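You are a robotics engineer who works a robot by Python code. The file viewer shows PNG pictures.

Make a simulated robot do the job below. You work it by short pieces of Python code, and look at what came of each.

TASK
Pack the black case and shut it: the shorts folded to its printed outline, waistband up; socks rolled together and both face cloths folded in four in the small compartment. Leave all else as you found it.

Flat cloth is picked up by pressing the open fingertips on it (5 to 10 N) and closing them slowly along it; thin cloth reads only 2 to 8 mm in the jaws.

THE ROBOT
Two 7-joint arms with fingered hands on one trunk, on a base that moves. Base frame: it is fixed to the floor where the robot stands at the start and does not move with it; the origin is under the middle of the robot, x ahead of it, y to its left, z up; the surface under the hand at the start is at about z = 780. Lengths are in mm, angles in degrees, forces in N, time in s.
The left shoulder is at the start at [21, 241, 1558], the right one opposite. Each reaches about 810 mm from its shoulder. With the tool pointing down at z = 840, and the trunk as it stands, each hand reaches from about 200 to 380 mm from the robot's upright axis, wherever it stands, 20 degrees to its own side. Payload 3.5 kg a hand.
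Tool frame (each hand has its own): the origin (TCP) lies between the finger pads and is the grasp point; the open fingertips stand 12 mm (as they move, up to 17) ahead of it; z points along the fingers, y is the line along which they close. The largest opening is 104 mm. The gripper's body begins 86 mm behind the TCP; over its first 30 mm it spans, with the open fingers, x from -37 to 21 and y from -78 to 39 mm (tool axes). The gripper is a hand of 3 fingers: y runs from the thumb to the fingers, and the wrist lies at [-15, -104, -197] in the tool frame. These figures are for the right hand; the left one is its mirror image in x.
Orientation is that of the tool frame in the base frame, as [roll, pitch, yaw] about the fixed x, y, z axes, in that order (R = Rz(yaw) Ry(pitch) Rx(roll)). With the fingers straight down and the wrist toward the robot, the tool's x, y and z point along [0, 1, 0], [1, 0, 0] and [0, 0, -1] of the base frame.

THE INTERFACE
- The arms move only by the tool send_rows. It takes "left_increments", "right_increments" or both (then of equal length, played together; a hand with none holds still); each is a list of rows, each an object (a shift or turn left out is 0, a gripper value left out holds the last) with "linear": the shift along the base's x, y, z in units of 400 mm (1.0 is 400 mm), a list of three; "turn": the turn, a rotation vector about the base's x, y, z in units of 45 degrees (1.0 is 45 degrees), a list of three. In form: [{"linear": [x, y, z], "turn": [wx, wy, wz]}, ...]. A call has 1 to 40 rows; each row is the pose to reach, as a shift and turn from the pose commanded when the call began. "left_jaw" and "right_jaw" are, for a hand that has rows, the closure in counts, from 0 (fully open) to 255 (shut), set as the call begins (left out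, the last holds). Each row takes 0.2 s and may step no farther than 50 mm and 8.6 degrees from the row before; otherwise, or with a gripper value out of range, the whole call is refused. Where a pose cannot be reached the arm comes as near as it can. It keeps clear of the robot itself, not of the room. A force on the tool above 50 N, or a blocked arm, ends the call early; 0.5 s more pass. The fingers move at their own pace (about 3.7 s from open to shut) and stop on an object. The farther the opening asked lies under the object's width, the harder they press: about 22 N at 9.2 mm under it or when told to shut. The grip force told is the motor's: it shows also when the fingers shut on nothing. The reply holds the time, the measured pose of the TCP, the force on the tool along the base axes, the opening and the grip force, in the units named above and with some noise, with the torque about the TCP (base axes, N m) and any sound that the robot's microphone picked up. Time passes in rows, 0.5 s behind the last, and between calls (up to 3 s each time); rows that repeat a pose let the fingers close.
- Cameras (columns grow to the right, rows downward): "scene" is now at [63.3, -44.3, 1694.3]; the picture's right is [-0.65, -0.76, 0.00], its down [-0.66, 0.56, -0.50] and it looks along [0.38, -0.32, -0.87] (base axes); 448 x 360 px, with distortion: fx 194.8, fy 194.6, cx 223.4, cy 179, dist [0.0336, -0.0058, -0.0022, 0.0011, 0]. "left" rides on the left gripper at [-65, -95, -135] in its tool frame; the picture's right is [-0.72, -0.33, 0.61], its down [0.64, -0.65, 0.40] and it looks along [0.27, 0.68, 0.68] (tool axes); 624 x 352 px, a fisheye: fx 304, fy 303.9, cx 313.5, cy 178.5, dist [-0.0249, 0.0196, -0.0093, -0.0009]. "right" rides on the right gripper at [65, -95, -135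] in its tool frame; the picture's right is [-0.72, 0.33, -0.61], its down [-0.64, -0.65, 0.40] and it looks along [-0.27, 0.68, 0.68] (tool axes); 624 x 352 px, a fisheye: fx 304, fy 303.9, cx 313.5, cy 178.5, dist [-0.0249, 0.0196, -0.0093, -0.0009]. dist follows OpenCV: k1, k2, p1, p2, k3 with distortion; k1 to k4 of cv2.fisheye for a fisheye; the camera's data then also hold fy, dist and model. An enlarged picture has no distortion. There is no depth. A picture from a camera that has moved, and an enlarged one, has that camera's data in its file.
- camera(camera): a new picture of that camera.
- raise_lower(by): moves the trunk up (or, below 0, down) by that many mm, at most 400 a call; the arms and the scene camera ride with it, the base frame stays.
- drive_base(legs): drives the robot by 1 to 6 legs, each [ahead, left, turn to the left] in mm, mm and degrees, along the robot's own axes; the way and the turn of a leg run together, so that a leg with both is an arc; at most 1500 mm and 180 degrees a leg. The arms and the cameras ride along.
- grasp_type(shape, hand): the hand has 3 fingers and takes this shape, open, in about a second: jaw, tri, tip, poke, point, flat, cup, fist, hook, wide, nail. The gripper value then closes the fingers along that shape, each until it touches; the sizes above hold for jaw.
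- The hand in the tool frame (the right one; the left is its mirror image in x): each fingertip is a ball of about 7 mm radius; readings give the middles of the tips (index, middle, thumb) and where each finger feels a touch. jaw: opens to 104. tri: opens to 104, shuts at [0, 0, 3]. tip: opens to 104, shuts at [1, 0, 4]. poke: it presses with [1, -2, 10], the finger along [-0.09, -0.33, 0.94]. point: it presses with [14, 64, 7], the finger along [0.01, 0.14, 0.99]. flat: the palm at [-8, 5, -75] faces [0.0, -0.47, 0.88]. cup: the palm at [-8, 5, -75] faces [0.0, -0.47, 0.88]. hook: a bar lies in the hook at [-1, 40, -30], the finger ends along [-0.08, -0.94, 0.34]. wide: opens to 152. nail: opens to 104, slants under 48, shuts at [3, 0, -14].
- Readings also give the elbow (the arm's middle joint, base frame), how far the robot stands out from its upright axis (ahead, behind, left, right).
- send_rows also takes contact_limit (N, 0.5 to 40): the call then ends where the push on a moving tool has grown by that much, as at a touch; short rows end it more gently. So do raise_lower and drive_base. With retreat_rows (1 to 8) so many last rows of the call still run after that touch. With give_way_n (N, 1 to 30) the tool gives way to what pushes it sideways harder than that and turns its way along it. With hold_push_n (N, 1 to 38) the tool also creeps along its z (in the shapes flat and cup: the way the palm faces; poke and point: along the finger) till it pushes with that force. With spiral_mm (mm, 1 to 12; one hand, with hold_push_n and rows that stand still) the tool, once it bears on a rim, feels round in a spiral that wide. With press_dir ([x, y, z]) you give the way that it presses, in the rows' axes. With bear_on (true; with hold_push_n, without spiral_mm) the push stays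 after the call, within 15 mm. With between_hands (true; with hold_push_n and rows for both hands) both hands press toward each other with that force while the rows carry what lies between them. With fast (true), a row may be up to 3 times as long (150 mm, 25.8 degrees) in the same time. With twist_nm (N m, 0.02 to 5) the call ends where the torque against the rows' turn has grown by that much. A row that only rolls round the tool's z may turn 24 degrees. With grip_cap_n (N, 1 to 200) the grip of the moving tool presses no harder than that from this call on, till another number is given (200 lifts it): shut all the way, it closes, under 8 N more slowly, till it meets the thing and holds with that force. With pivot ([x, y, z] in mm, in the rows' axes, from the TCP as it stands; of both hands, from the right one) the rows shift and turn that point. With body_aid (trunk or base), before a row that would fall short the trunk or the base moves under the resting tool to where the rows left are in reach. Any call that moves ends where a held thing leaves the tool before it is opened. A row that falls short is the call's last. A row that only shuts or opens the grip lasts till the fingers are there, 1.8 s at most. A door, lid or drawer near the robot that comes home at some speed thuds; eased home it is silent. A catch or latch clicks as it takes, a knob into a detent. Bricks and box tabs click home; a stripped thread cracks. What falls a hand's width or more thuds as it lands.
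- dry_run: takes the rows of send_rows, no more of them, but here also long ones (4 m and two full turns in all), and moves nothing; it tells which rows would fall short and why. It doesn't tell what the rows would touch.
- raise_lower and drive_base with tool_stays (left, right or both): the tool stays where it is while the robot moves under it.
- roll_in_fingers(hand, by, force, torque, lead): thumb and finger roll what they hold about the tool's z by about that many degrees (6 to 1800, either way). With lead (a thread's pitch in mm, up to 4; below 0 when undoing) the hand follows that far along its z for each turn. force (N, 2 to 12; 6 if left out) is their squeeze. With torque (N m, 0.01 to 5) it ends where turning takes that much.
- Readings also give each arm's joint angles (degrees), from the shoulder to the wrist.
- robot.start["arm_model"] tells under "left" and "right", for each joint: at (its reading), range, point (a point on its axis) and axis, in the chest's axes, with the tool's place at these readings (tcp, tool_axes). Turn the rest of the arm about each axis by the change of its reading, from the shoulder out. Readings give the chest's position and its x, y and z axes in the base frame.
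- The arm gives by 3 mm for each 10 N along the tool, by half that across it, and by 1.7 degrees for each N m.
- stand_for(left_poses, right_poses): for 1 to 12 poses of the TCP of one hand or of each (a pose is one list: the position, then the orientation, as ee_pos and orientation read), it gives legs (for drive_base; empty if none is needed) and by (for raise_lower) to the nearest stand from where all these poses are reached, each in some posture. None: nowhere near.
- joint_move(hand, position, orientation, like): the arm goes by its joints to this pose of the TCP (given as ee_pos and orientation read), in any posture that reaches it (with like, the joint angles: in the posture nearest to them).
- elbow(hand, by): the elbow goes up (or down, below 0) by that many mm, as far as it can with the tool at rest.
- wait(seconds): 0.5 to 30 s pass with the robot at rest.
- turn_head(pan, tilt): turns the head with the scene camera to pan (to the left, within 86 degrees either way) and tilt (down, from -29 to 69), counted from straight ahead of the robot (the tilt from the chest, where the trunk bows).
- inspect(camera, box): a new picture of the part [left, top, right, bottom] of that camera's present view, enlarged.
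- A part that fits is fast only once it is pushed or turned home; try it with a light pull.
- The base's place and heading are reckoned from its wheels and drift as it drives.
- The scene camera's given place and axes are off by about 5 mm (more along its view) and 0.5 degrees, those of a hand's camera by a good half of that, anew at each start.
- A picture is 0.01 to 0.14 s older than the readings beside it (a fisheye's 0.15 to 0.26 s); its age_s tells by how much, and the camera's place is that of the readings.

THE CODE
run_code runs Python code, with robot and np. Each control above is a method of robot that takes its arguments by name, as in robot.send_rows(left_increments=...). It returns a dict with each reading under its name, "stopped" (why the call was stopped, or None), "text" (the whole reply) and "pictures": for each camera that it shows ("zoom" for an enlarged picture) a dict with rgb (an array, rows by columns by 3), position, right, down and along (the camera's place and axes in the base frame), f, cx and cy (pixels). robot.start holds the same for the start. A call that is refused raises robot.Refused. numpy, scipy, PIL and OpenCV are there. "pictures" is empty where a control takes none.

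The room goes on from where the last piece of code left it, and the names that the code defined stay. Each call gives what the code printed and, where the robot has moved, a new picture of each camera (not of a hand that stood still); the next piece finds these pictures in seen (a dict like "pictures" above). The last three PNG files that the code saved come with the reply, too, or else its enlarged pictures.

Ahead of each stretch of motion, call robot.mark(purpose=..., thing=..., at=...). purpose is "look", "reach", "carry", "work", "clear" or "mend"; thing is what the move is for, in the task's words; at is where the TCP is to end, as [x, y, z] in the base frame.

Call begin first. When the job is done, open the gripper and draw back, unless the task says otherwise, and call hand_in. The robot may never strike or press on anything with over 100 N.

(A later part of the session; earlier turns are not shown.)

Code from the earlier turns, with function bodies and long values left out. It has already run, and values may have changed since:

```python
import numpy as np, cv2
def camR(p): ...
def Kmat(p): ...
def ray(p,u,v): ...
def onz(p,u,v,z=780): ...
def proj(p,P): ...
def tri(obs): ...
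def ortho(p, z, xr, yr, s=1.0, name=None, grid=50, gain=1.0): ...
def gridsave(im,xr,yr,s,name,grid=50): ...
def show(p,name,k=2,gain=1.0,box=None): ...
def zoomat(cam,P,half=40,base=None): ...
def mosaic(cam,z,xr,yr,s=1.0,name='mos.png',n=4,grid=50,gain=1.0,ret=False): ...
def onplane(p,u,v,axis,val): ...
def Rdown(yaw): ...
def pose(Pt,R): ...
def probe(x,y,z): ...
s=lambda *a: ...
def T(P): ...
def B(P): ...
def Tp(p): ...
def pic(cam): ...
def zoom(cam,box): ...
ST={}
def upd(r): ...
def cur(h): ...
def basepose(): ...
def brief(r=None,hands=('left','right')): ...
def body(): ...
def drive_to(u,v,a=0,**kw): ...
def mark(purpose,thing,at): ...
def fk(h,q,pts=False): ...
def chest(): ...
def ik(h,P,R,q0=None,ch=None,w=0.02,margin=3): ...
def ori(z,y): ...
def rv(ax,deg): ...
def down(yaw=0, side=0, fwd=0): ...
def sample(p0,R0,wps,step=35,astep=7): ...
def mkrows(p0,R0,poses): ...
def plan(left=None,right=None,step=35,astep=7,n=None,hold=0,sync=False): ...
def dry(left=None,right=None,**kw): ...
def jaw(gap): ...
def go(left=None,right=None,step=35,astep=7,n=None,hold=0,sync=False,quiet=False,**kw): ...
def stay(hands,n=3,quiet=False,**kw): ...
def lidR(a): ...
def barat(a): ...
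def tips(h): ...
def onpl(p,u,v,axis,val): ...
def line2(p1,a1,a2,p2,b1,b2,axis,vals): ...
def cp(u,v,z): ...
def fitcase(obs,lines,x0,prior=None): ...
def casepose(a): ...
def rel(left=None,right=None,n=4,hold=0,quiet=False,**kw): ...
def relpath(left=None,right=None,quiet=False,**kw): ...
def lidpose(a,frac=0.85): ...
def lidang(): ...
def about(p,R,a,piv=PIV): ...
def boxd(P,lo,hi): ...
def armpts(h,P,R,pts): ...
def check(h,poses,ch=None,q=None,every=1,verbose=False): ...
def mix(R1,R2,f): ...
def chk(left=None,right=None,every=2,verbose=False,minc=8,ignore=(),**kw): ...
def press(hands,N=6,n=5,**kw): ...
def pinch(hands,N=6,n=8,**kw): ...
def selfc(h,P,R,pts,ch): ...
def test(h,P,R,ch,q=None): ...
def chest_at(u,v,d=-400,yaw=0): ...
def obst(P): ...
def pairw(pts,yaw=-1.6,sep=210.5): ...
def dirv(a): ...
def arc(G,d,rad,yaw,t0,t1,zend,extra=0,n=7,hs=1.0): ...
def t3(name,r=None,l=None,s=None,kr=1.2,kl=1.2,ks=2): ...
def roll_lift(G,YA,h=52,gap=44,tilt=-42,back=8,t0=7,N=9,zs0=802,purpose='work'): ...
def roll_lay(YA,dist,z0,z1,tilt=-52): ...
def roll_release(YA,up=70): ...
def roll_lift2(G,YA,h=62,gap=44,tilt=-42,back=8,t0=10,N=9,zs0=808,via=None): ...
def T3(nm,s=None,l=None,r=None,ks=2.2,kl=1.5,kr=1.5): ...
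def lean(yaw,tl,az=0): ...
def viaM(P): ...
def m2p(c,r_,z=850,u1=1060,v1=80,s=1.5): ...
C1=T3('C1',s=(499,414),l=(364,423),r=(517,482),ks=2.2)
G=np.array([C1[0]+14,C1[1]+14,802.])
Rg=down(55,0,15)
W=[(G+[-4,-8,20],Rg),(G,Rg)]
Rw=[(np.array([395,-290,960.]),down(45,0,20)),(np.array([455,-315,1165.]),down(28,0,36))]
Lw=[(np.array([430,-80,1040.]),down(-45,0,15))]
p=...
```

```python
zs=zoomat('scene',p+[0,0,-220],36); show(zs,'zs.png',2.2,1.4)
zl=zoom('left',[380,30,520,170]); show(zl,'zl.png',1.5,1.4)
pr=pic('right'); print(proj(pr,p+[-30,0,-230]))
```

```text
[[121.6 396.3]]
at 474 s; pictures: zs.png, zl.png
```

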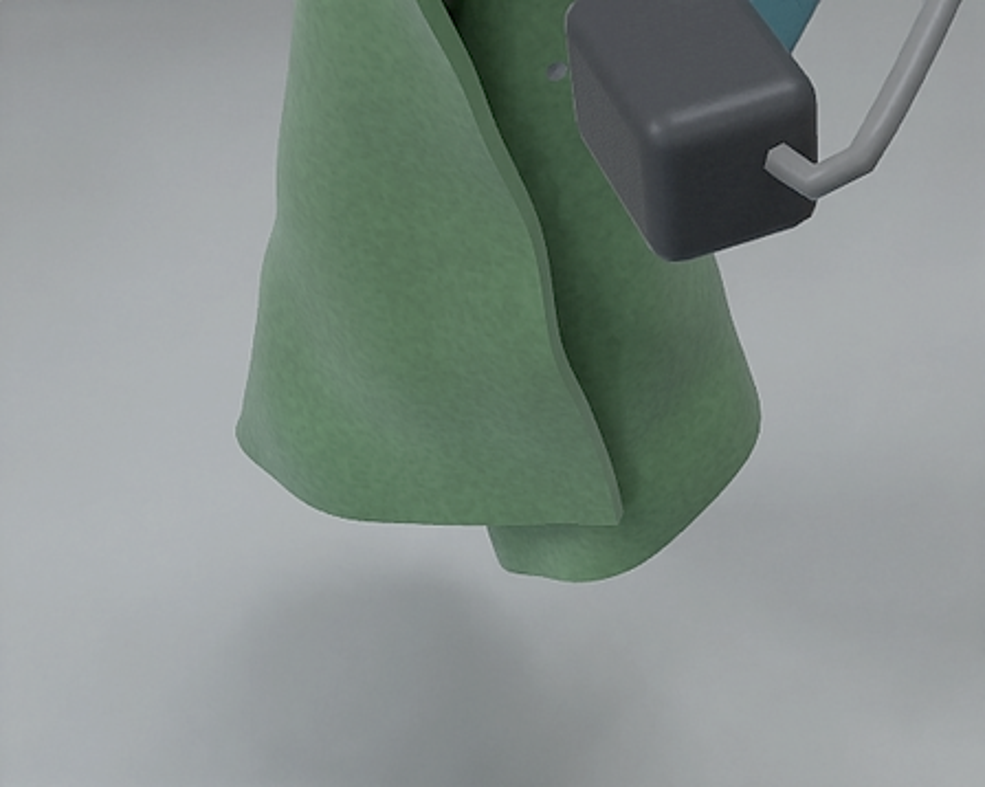

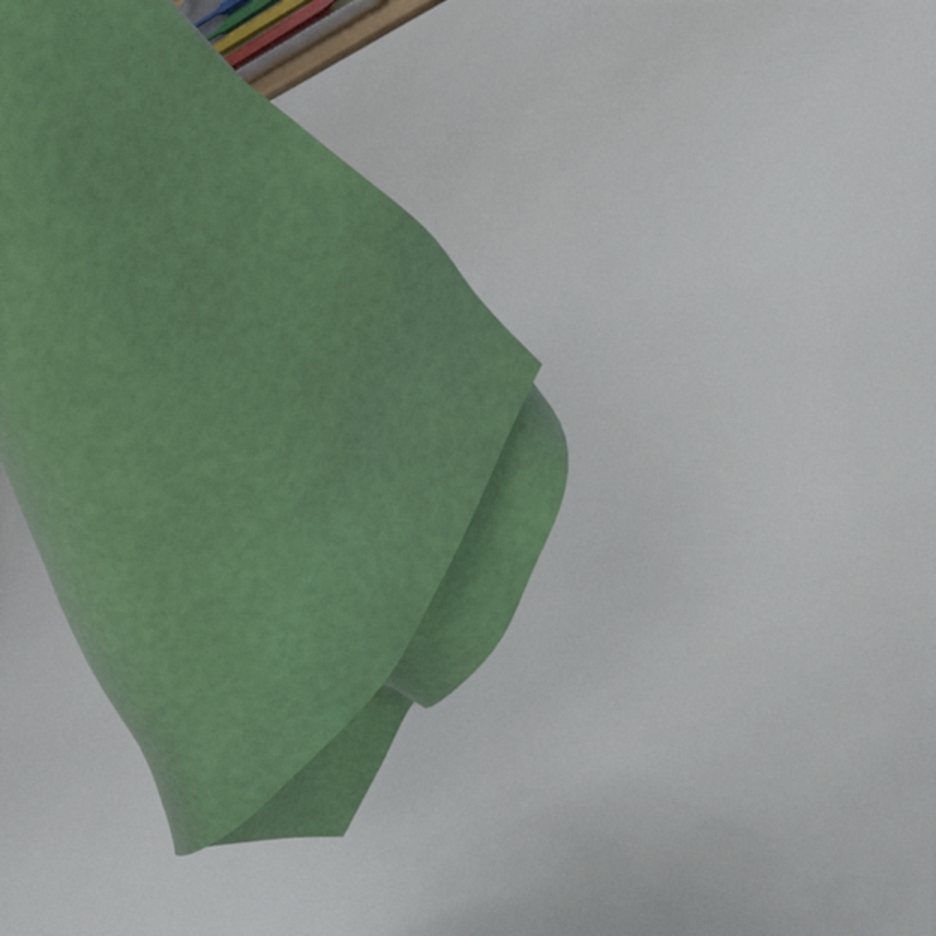

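```python
def curve3(pa,A,ka,pb,Bp,kb):
    Bp=np.array(Bp,float); d=np.concatenate([[0],np.cumsum(np.linalg.norm(np.diff(Bp,axis=0),axis=1))]); ts=np.linspace(0,d[-1],120)
    Q=np.stack([np.interp(ts,d,Bp[:,0]),np.interp(ts,d,Bp[:,1])],1); out=[]
    for a in A:
        res=[tri([(pa,a[0]/ka,a[1]/ka),(pb,q[0]/kb,q[1]/kb)]) for q in Q]; j=int(np.argmin([r[1][0] for r in res]))
        print(' ',a,'->',np.round(Q[j]),res[j][0],res[j][1][0]); out.append(res[j][0])
    return np.array(out)
C2=T3('C2',s=(615,522),l=(541,365))
print('bottom edge'); E1=curve3(zs,[(560,524),(480,524),(400,522),(330,514),(270,475),(238,435)],2.2,zl,[(541,365),(500,450),(440,580),(385,683),(300,775),(220,840),(180,855)],1.5)
print('side edge'); E2=curve3(zs,[(595,450),(560,360),(532,240),(490,130),(430,10)],2.2,zl,[(541,365),(480,305),(425,225),(350,165),(265,95),(175,0)],1.5)
print('other flap'); E3=curve3(zs,[(505,570),(580,581),(650,557),(700,515),(745,465)],2.2,zl,[(428,707),(490,655),(530,575),(562,500),(566,440),(535,385)],1.5)
```

```text
C2 [ 447.6 -711.5  946.2] [2.0, 2.0]
bottom edge
  (560, 524) -> [458. 541.] [ 474.1 -700.   912.5] 0.0
  (480, 524) -> [431. 598.] [ 476.4 -679.6  914.3] 0.0
  (400, 522) -> [401. 653.] [ 478.6 -659.5  917.2] 0.0
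  (330, 514) -> [365. 705.] [ 482.4 -642.3  919.8] 0.0
  (270, 475) -> [281. 791.] [ 503.2 -627.   911.8] 0.1
  (238, 435) -> [214. 842.] [ 521.8 -618.6  906.1] 0.1
side edge
  (595, 450) -> [462. 278.] [ 450.9 -708.1  975. ] 0.2
  (560, 360) -> [377. 186.] [ 454.5 -702.1 1005.6] 0.1
  (532, 240) -> [262.  92.] [ 463.3 -699.  1036. ] 0.1
  (490, 130) -> [175.   0.] [ 467.4 -693.2 1063.1] 1.5
  (430, 10) -> [175.   0.] [ 472.9 -685.8 1074.2] 14.0
other flap
  (505, 570) -> [459. 681.] [ 483.5 -684.5  880. ] 0.1
  (580, 581) -> [488. 656.] [ 484.4 -704.7  867.2] 0.0
  (650, 557) -> [550. 412.] [ 451.6 -720.2  925.8] 0.0
  (700, 515) -> [535. 385.] [ 458.9 -734.2  926.3] 2.2
  (745, 465) -> [535. 385.] [ 468.5 -747.9  920.8] 8.2
at 474 s; pictures: none, as the robot has not moved
```

```python
def level(az,pit=0,ys=-1):
    z=dirv(az)*np.cos(np.radians(pit))+np.array([0,0,-np.sin(np.radians(pit))]); return ori(z,dirv(az+90*ys))
Pr=np.array([610,-600,1165.]); Rr=down(8,0,33)
Cg=Pr+rv([0,0,1],-20).apply(C2-cur('right')[0]); print(Cg)
Rl=level(24,10)
Lw=[(np.array([470,-500,1000.]),mix(cur('left')[1],Rl,.5)),(Cg-Rl.apply([0,0,75])+[0,0,15],Rl)]
print(chk(Lw+[(Cg+Rl.apply([0,0,15])+[0,0,15],Rl)],[(Pr,Rr)],step=30))
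ch=chest()
for P,R in (([470,-560,1060],down(-120)),([470,-560,1060],down(-120,-15)),([450,-560,900],down(-110)),([560,-520,800],down(-95)),([400,-620,800],down(-95))): print(P,test('left',P,R,ch,ST['left_joint angles']))
for P,R in (([640,-730,1060],down(25,0,10)),([640,-730,900],down(20)),([720,-700,800],down(5))): print(P,test('right',P,R,ch,ST['right_joint angles']))
```

```text
[ 557.4 -606.8  946. ]
left ikerr 18 {} q [ 54  28 -88 111 -34 -70   7]
right ikerr 0 {} q [ 80   3 -65  98   8 -91  63]
dry 15 rows: left hand would fall short: row 5, 6, 7 (row 5: joint 4 at its end (1 is at the shoulder); short by 3.0 mm and 2.0 degrees; another posture of the arm reaches the last pose; with body_aid the robot looks for a place from which the rows are in reach)
False
[470, -560, 1060] err 0 q [  69   25  -42   91   98 -106  -57] self (186, 'fore') {}
[470, -560, 1060] err 0 q [  76   20  -51   76  105 -112  -55] self (176, 'fore') {}
[450, -560, 900] err 0 q [ 50  32 -49  96  85 -86 -62] self (173, 'fore') {}
[560, -520, 800] err 0 q [ 53  20 -44  53  79 -77 -82] self (148, 'fore') {}
[400, -620, 800] err 0 q [ 38  30 -59 101  67 -65 -45] self (121, 'fore') {}
[640, -730, 1060] err 0 q [ 73  24 -56  93  44 -73  31] self (177, 'fore') {}
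[640, -730, 900] err 0 q [ 64  18 -63  77  37 -64  33] self (154, 'fore') {}
[720, -700, 800] err 21 q [ 70 -13 -67  11  36 -35  33] self (99, 'fore') {}
at 477 s; pictures: scene
```

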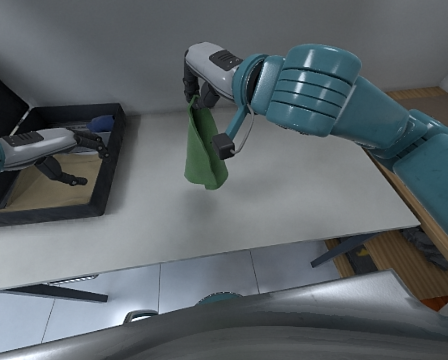

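```python
mark('reach','green face cloth',Cg+[10,5,15])
Lw=[(np.array([490,-535,975.]),mix(cur('left')[1],Rl,.45)),(Cg-Rl.apply([0,0,70])+[0,0,15],Rl)]
if chk(Lw,[(Pr,Rr)],step=30):
    go(Lw,[(Pr,Rr)],step=28,hold=3,left_jaw=jaw(32))
    zs=zoomat('scene',Cg,36); show(zs,'zs.png',2.2,1.4)
    zl=zoomat('left',Cg,90); show(zl,'zl.png',1.5,1.4)
    print(proj(pic('right'),Cg))
```

```text
left ikerr 0 {} q [ 32  21 -75 121 -44 -73 -13]
right ikerr 0 {} q [ 80   3 -65  98   8 -91  63]
dry 12 rows: every row is in reach
left [ 494.8 -635.6  973.3] z [ 90  40 -17] y [ 41 -91   0] F [-3.2  1.3  3.2] gap 32.9 g 0.1 q [ 32  21 -75 121 -44 -73 -13] elb [ 228.3 -347.6  972. ]
right [ 609.1 -600.  1165.1] z [ 54   8 -83] y [83 11 55] F [1.7 0.4 0.4] gap 0.0 g 22.3 q [ 80   2 -65  98   8 -91  63] elb [ 385.8 -896.4 1158. ]
[[134.1 415.4]]
at 482 s; pictures: scene, right, left, zs.png, zl.png
```

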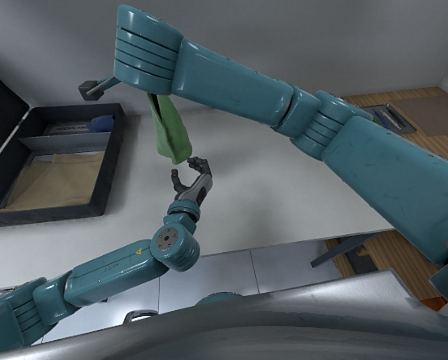

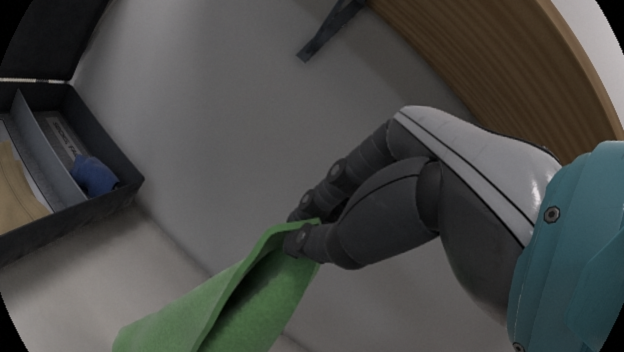

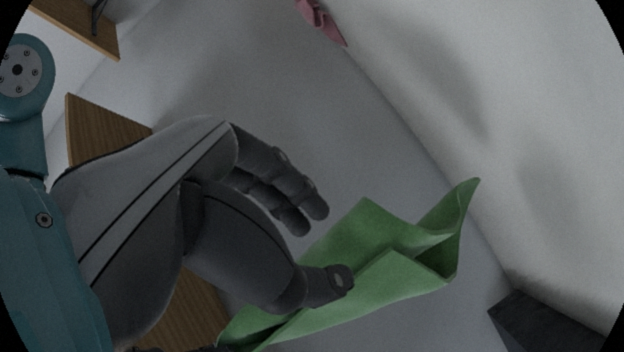

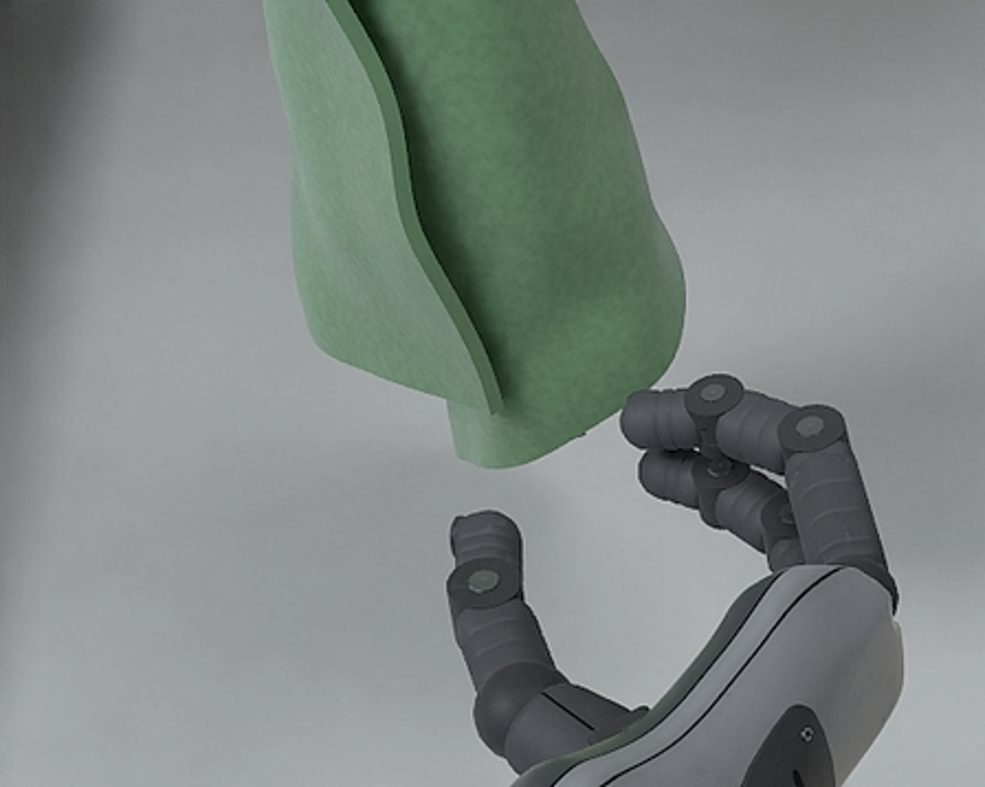

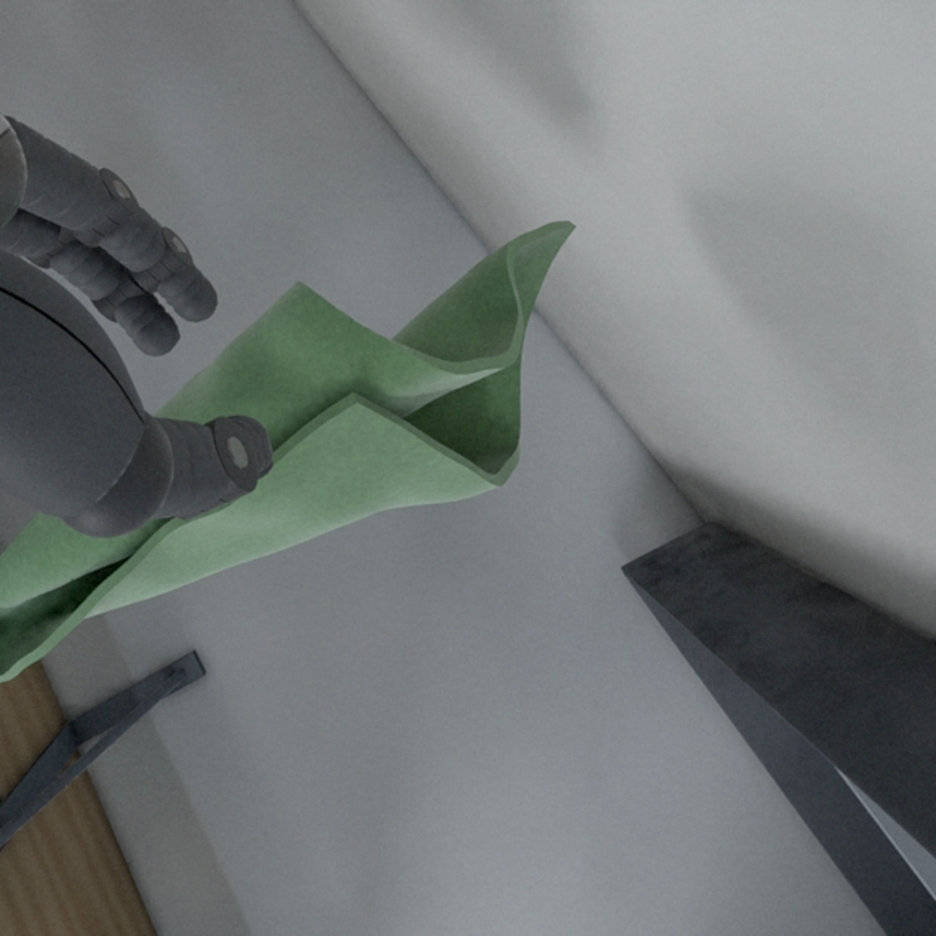

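```python
zs_old,zl_old=zs,zl
zs=zoomat('scene',Cg,36); show(zs,'zs.png',2.2,1.4)
zl=zoomat('left',Cg,90); show(zl,'zl.png',1.5,1.4)
print(tips('left')); print(proj(zs,tips('left'))*2.2, proj(zl,tips('left'))*1.5)
```

```text
[[ 506.5 -655.2  967.1]
 [ 508.6 -654.2  983.6]
 [ 487.7 -612.   972.6]]
[[682.  460.3]
 [668.1 410.6]
 [501.6 531.6]] [[198.6 292.3]
 [158.9 324.5]
 [244.6 437.2]]
at 483 s; pictures: zs.png, zl.png
```

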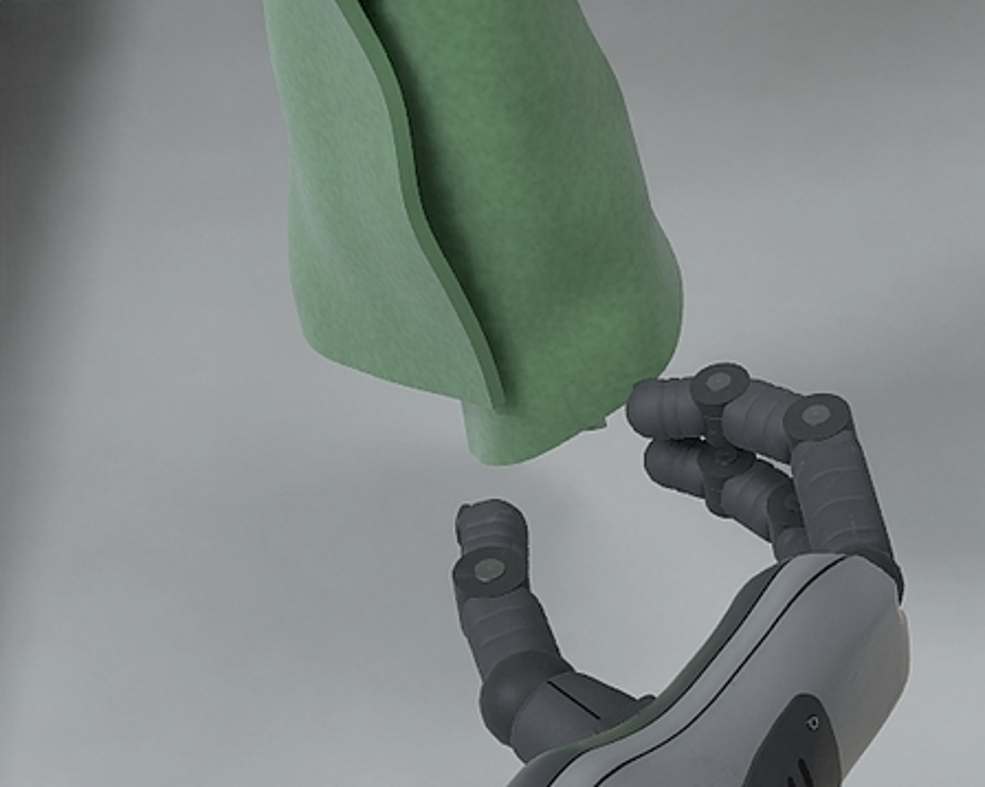

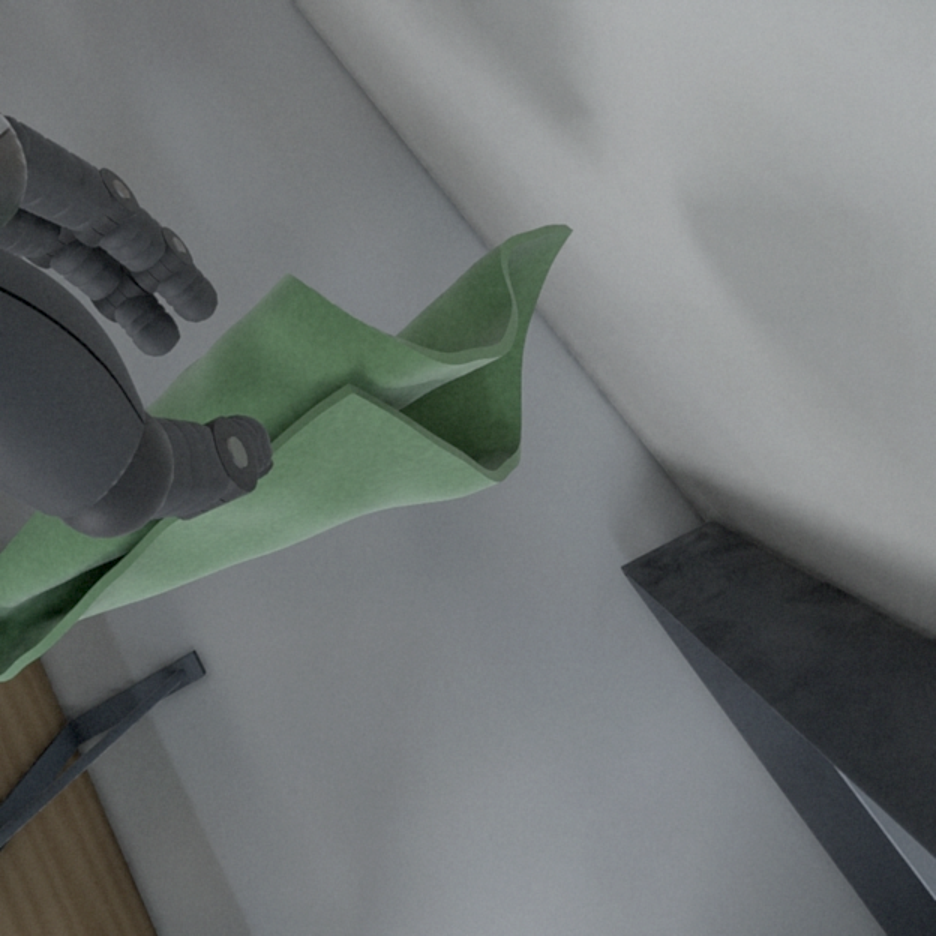

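```python
C2=T3('C2',s=(500+6,407),l=(353,390))
Bd=T3('bend',s=(312+6,348),l=(497,480))
print('side'); E2=curve3(zs,[(480,345),(445,270)],2.2,zl,[(353,390),(275,445),(160,525),(80,620)],1.5)
print('other'); E3=curve3(zs,[(480,460),(560,447),(620,415)],2.2,zl,[(510,345),(460,362),(420,350),(370,325),(292,276)],1.5)
a=(Bd-C2)/np.linalg.norm(Bd-C2); b=(E2[1]-C2)/np.linalg.norm(E2[1]-C2); print(a*100,b*100,np.degrees(np.arctan2(a[1],a[0])),np.cross(a,b)*100)
```

```text
C2 [ 549.6 -609.   946.6] [1.0, 1.0]
bend [ 601.9 -553.9  922.8] [0.7, 0.7]
side
  (480, 345) -> [316. 416.] [ 556.8 -607.   963.2] 0.0
  (445, 270) -> [242. 468.] [ 552.7 -605.   995.1] 0.0
other
  (480, 460) -> [510. 345.] [ 579.4 -593.   892.1] 0.1
  (560, 447) -> [377. 328.] [ 549.1 -620.9  928.5] 0.0
  (620, 415) -> [328. 299.] [ 550.5 -638.3  936.5] 0.1
[ 65.6  69.3 -29.9] [ 6.3  8.2 99.5] 46.53491470949143 [ 71.3 -67.2   1. ]
at 483 s; pictures: none, as the robot has not moved
```

```python
Rl=level(33,10); G=np.array([557,-593,957.])
W=[(G-dirv(42)*40+[0,0,5],Rl),(G,Rl)]
if chk(W,None,step=14):
    go(W,None,step=14,hold=1)
    zs=zoomat('scene',G,30); show(zs,'zs.png',2.2,1.4)
    zl=zoomat('left',G,80); show(zl,'zl.png',1.5,1.4)
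```

```text
left ikerr 0 {} q [ 35  20 -69 110 -43 -71  -8]
dry 6 rows: every row is in reach
left [ 556.5 -593.   957. ] z [ 83  54 -17] y [ 54 -84  -1] F [-2.8  0.8  2.8] gap 32.9 g 0.1 q [ 36  20 -69 110 -43 -71  -8] elb [ 244.6 -347.   980. ]
at 485 s; pictures: scene, left, zs.png, zl.png
```

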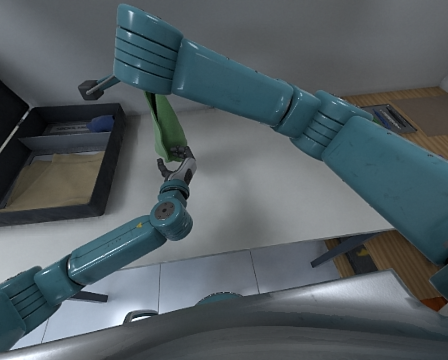

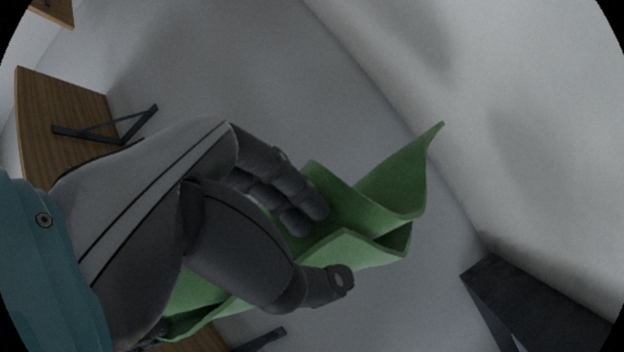

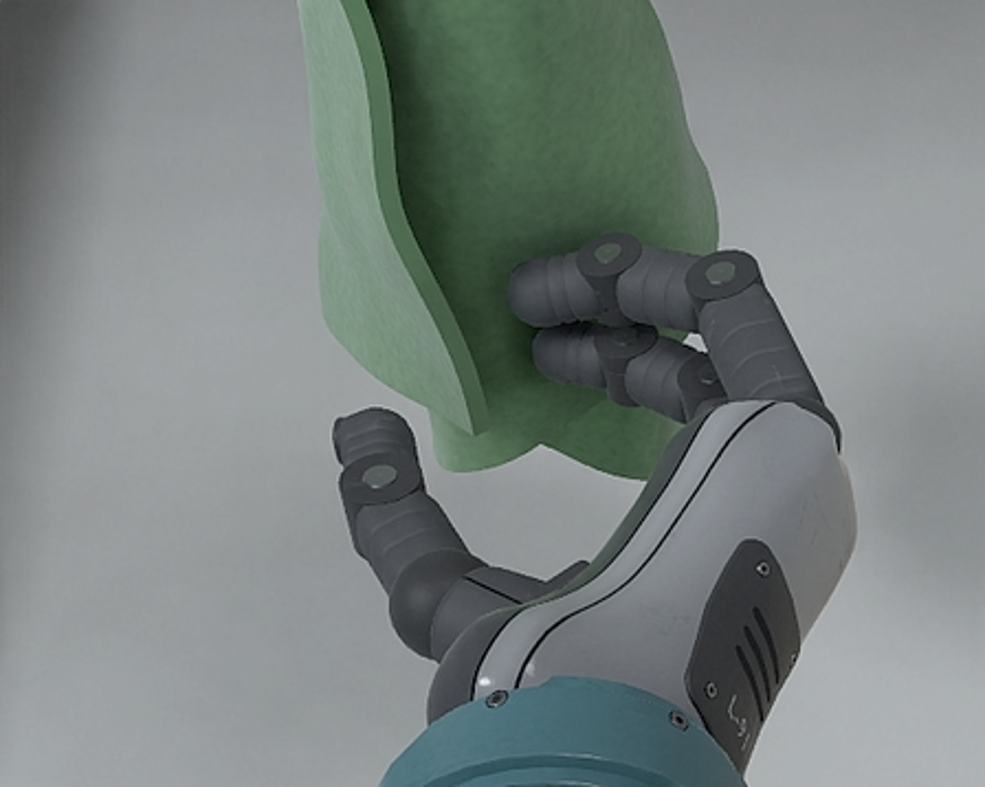

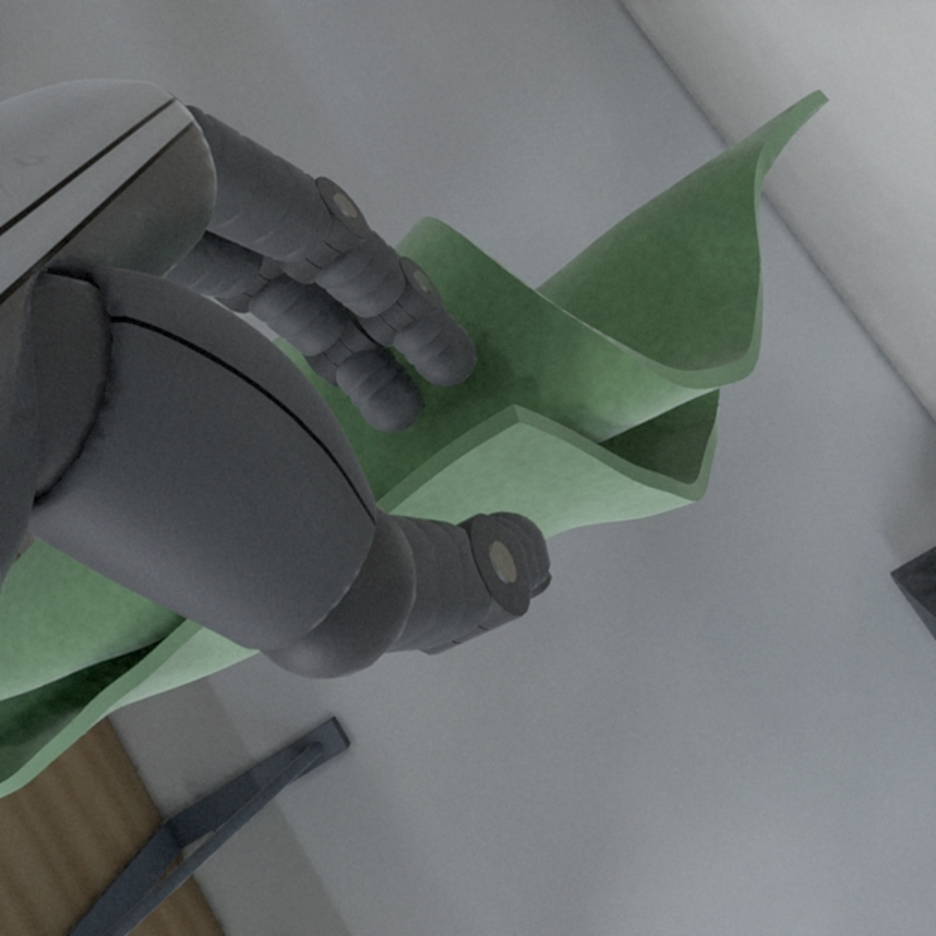

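```python
zs=zoomat('scene',G,30); show(zs,'zs.png',2.2,1.4)
zl=zoomat('left',G,80); show(zl,'zl.png',1.5,1.4)
C2=T3('C2',s=(480+8,432),l=(516,412))
Bd=T3('bend',s=(330+8,335),l=(698,495))
p,R=cur('left'); print(R.inv().apply(C2-p),R.inv().apply(Bd-p),R.inv().apply(tips('left')-p))
```

```text
C2 [ 556.1 -590.   943.9] [0.3, 0.3]
bend [ 609.7 -549.7  925. ] [1.5, 1.5]
[-12.6  -2.7   3.6] [-19.8  -7.2  72.7] [[ -5.7  22.7   3.8]
 [ 10.9  22.7   3.2]
 [ -0.1 -24.4   3.2]]
at 488 s; pictures: zs.png, zl.png
```

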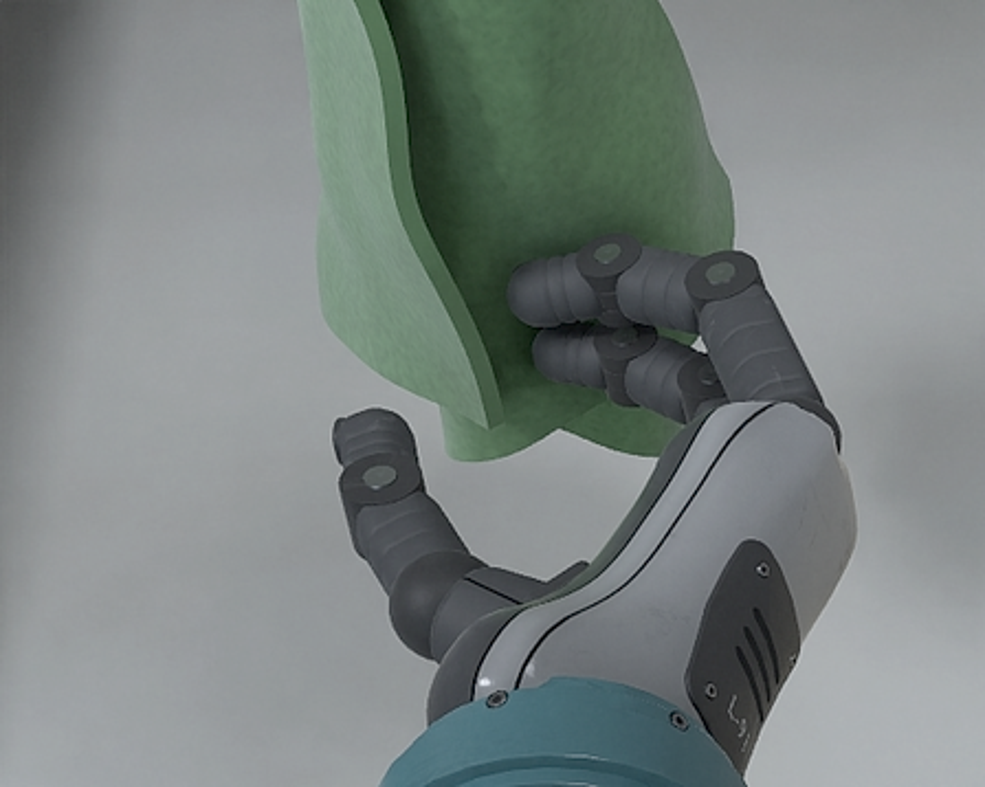

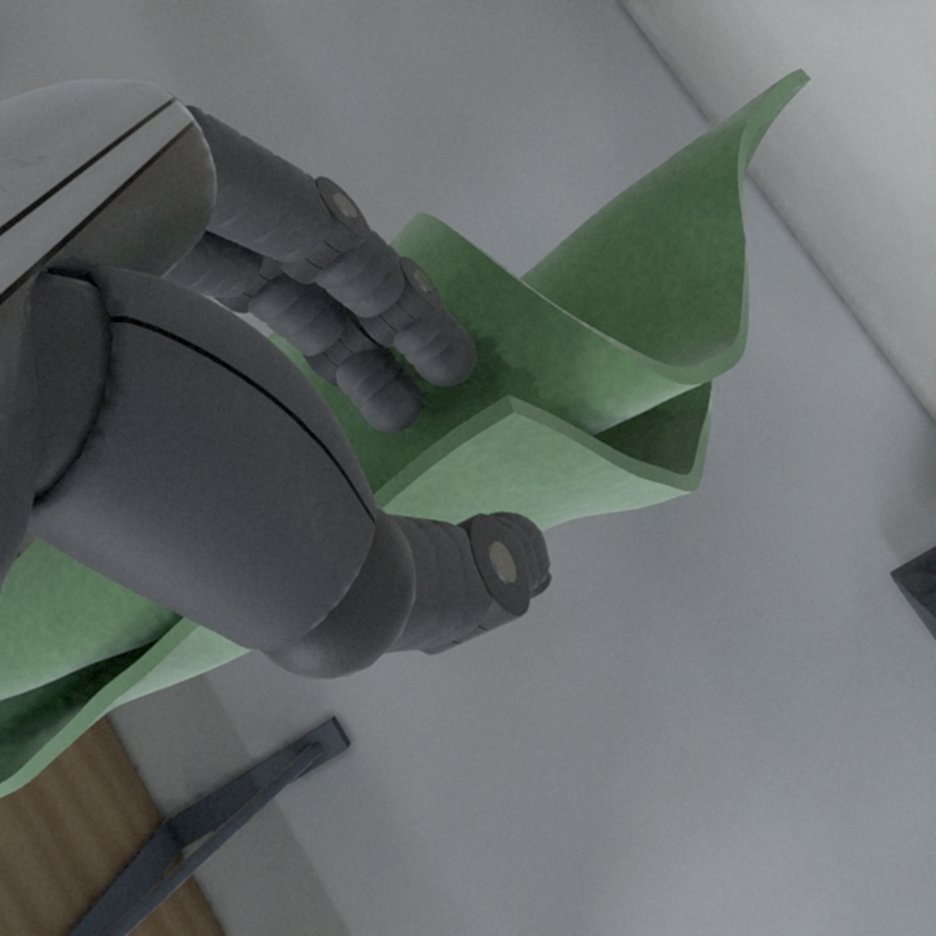

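```python
p,R=cur('left'); G=p+R.apply([0,-3,16])
go([(G,R)],None,step=5,hold=2,left_jaw=jaw(16))
zs=zoomat('scene',G,30); show(zs,'zs.png',2.2,1.4)
zl=zoomat('left',G,80); show(zl,'zl.png',1.5,1.4)
```

```text
left [ 568.8 -581.5  954.9] z [ 83  54 -17] y [ 54 -84  -1] F [-3.7  0.3  3. ] gap 18.3 g 0.0 q [ 36  22 -68 109 -41 -69  -7] elb [ 246.  -339.5  984. ]
at 490 s; pictures: scene, left, zs.png, zl.png
```

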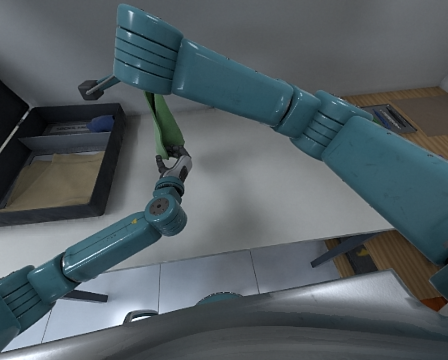

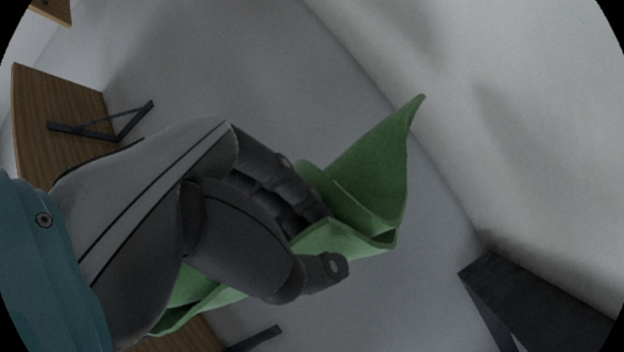

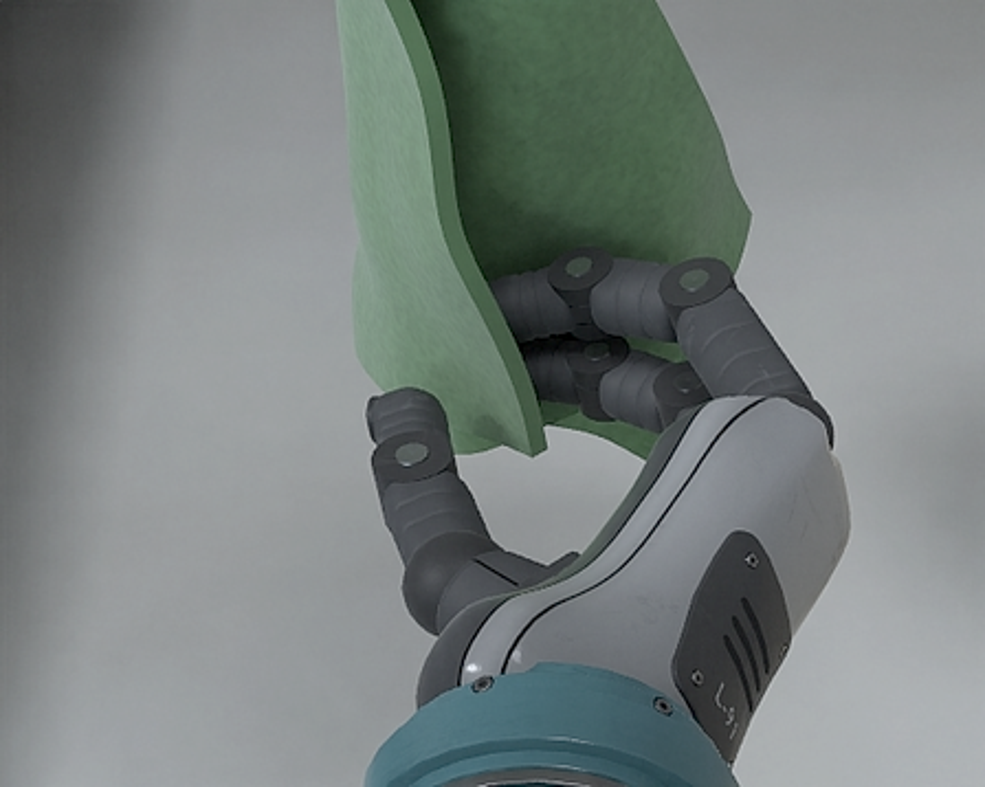

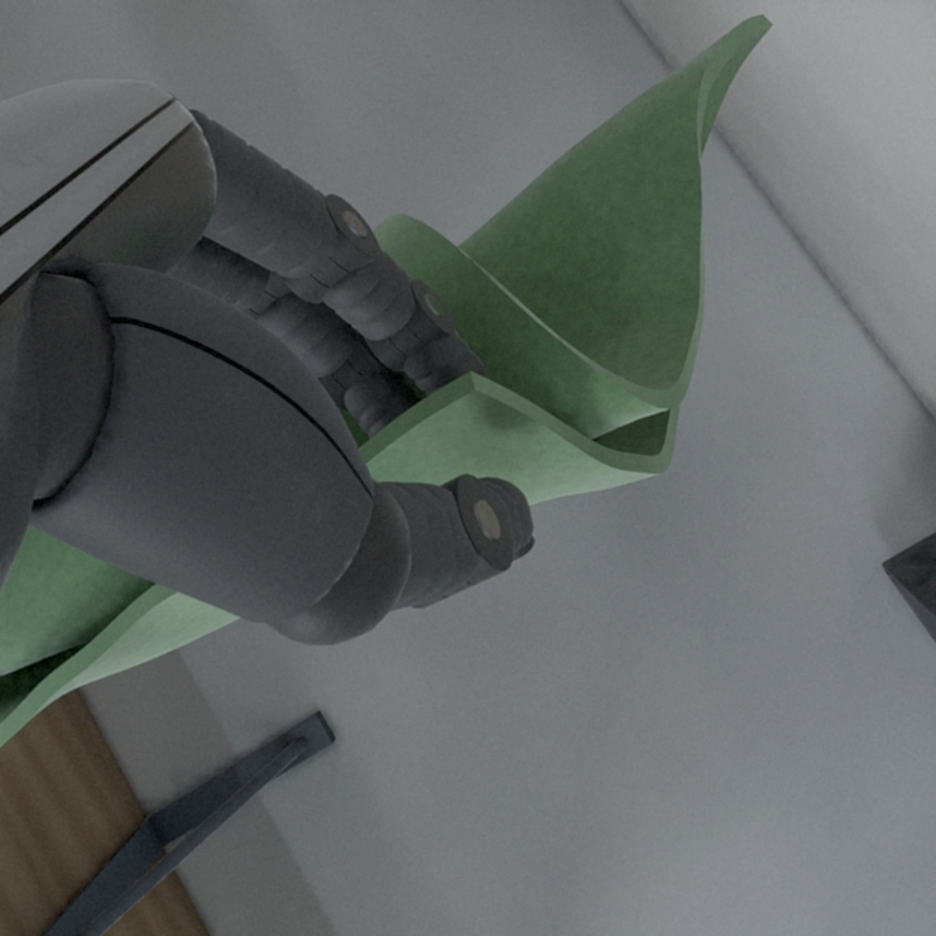

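```python
stay('left',4,left_jaw=255)
mark('work','green face cloth',[505,-535,1040])
PL=np.array([505,-535,1040.]); PR=PL+dirv(-45)*212
RL=down(-120,0,0); RR=down(25,18,5)
Lw=[(np.array([535,-560,985.]),mix(cur('left')[1],RL,.45)),(PL,RL)]
Rw=[(np.array([632,-655,1125.]),mix(cur('right')[1],RR,.45)),(PR,RR)]
if chk(Lw,Rw,step=25,sync=True):
    go(Lw,Rw,step=22,astep=6,sync=True,hold=2)
    zs=zoomat('scene',(PL+PR)/2+[0,0,-110],70); show(zs,'zs.png',2.2,1.4)
```

```text
left [ 568.7 -581.7  954.9] z [ 83  54 -17] y [ 54 -84  -1] F [-3.6  0.3  3.5] gap 0.0 g 19.5 q [ 36  22 -68 109 -41 -69  -7] elb [ 246.  -339.5  984. ]
left ikerr 0 {} q [  73   28  -49   81  101 -103  -68]
right ikerr 0 {} q [ 71  15 -49  75  55 -68  26]
dry 15 rows: every row is in reach
left [ 504.7 -535.  1039.3] z [   0    0 -100] y [-50 -87   0] F [ 1.2 -0.5 -0.7] gap 0.0 g 19.7 q [  75   29  -53   81  103 -101  -68] elb [ 354. -300. 1146.]
right [ 654.5 -684.9 1039.9] z [ -5  31 -95] y [91 40  8] F [-0.7  0.4  0.5] gap 0.0 g 22.5 q [ 71  15 -50  75  56 -68  26] elb [ 370.  -967.6 1123. ]
at 499 s; pictures: scene, right, left, zs.png
```

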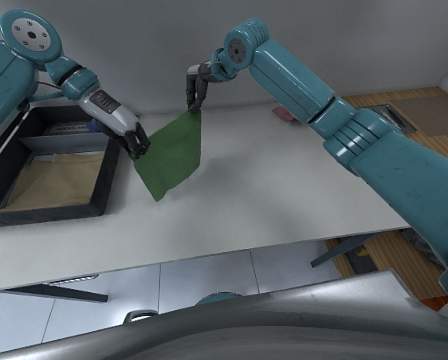

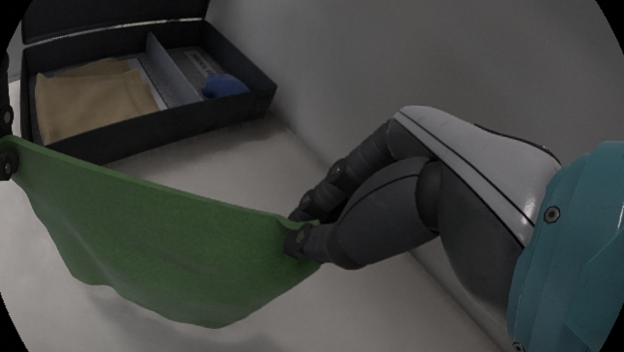

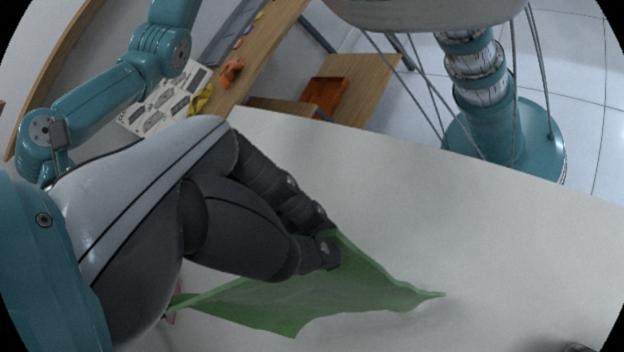

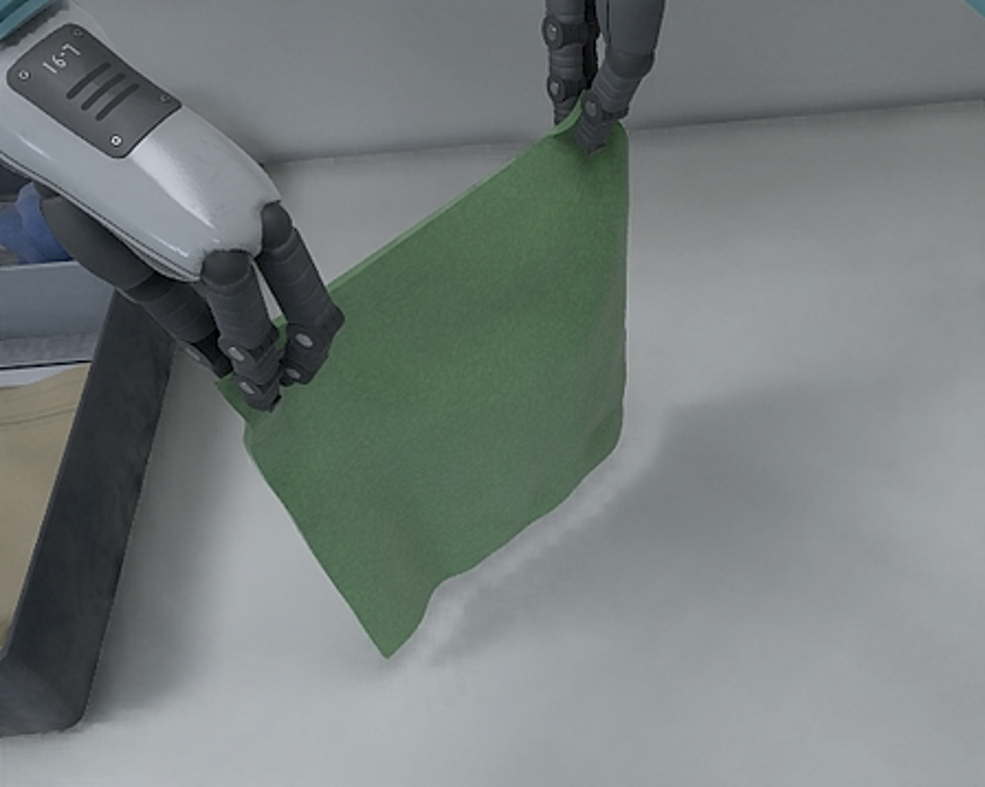

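```python
pl=pic('left'); pr=pic('right')
print(tri([(zs,388/2.2,658/2.2),(pl,444,295)]), tri([(pl,295,337),(pr,215,327)]))
n=dirv(45); PL,RL=cur('left'); PR,RR=cur('right')
path=[(0,1024),(25,1008),(70,975),(125,925),(165,885)]
RL2=down(-112,0,0); RR2=down(15,8,0)
def at(P,s,z): Q=P-n*s; return np.array([Q[0],Q[1],z])
Lw=[(at(PL,s,z),mix(RL,RL2,s/165)) for s,z in path]; Rw=[(at(PR,s,z),mix(RR,RR2,s/165)) for s,z in path]
if chk(Lw,Rw,step=18,sync=True):
    go(Lw,Rw,step=16,sync=True)
    mosaic('scene',784,(340,760),(-880,-420),2,'mos.png',gain=1.3,grid=50)
    pl=pic('left'); show(pl,'l.png',1.5,1.4); pr=pic('right'); show(pr,'r.png',1.5,1.4)
```

```text
(array([ 512.6, -521.2,  788.1]), [1.9, 1.9]) (array([ 646.2, -667.8,  833.9]), [18.6, 18.6])
left ikerr 0 {} q [ 52  26 -64 104  80 -76 -47]
right ikerr 0 {} q [ 46  39 -54 108  36 -67  44]
dry 13 rows: every row is in reach
left [ 388.1 -652.4  885.6] z [   0    0 -100] y [-37 -93   0] F [ 2.  -1.5  0.7] gap 0.0 g 20.2 q [ 53  26 -65 104  80 -75 -47] elb [ 306.7 -317.7 1046. ]
right [ 537.  -802.   884.6] z [ -4  14 -99] y [97 26 -1] F [-1.4  1.2  0. ] gap 0.0 g 22.4 q [ 46  39 -55 108  36 -66  44] elb [  265.  -1080.2  1050. ]
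at 503 s; pictures: scene, right, left, mos.png, l.png, r.png
```

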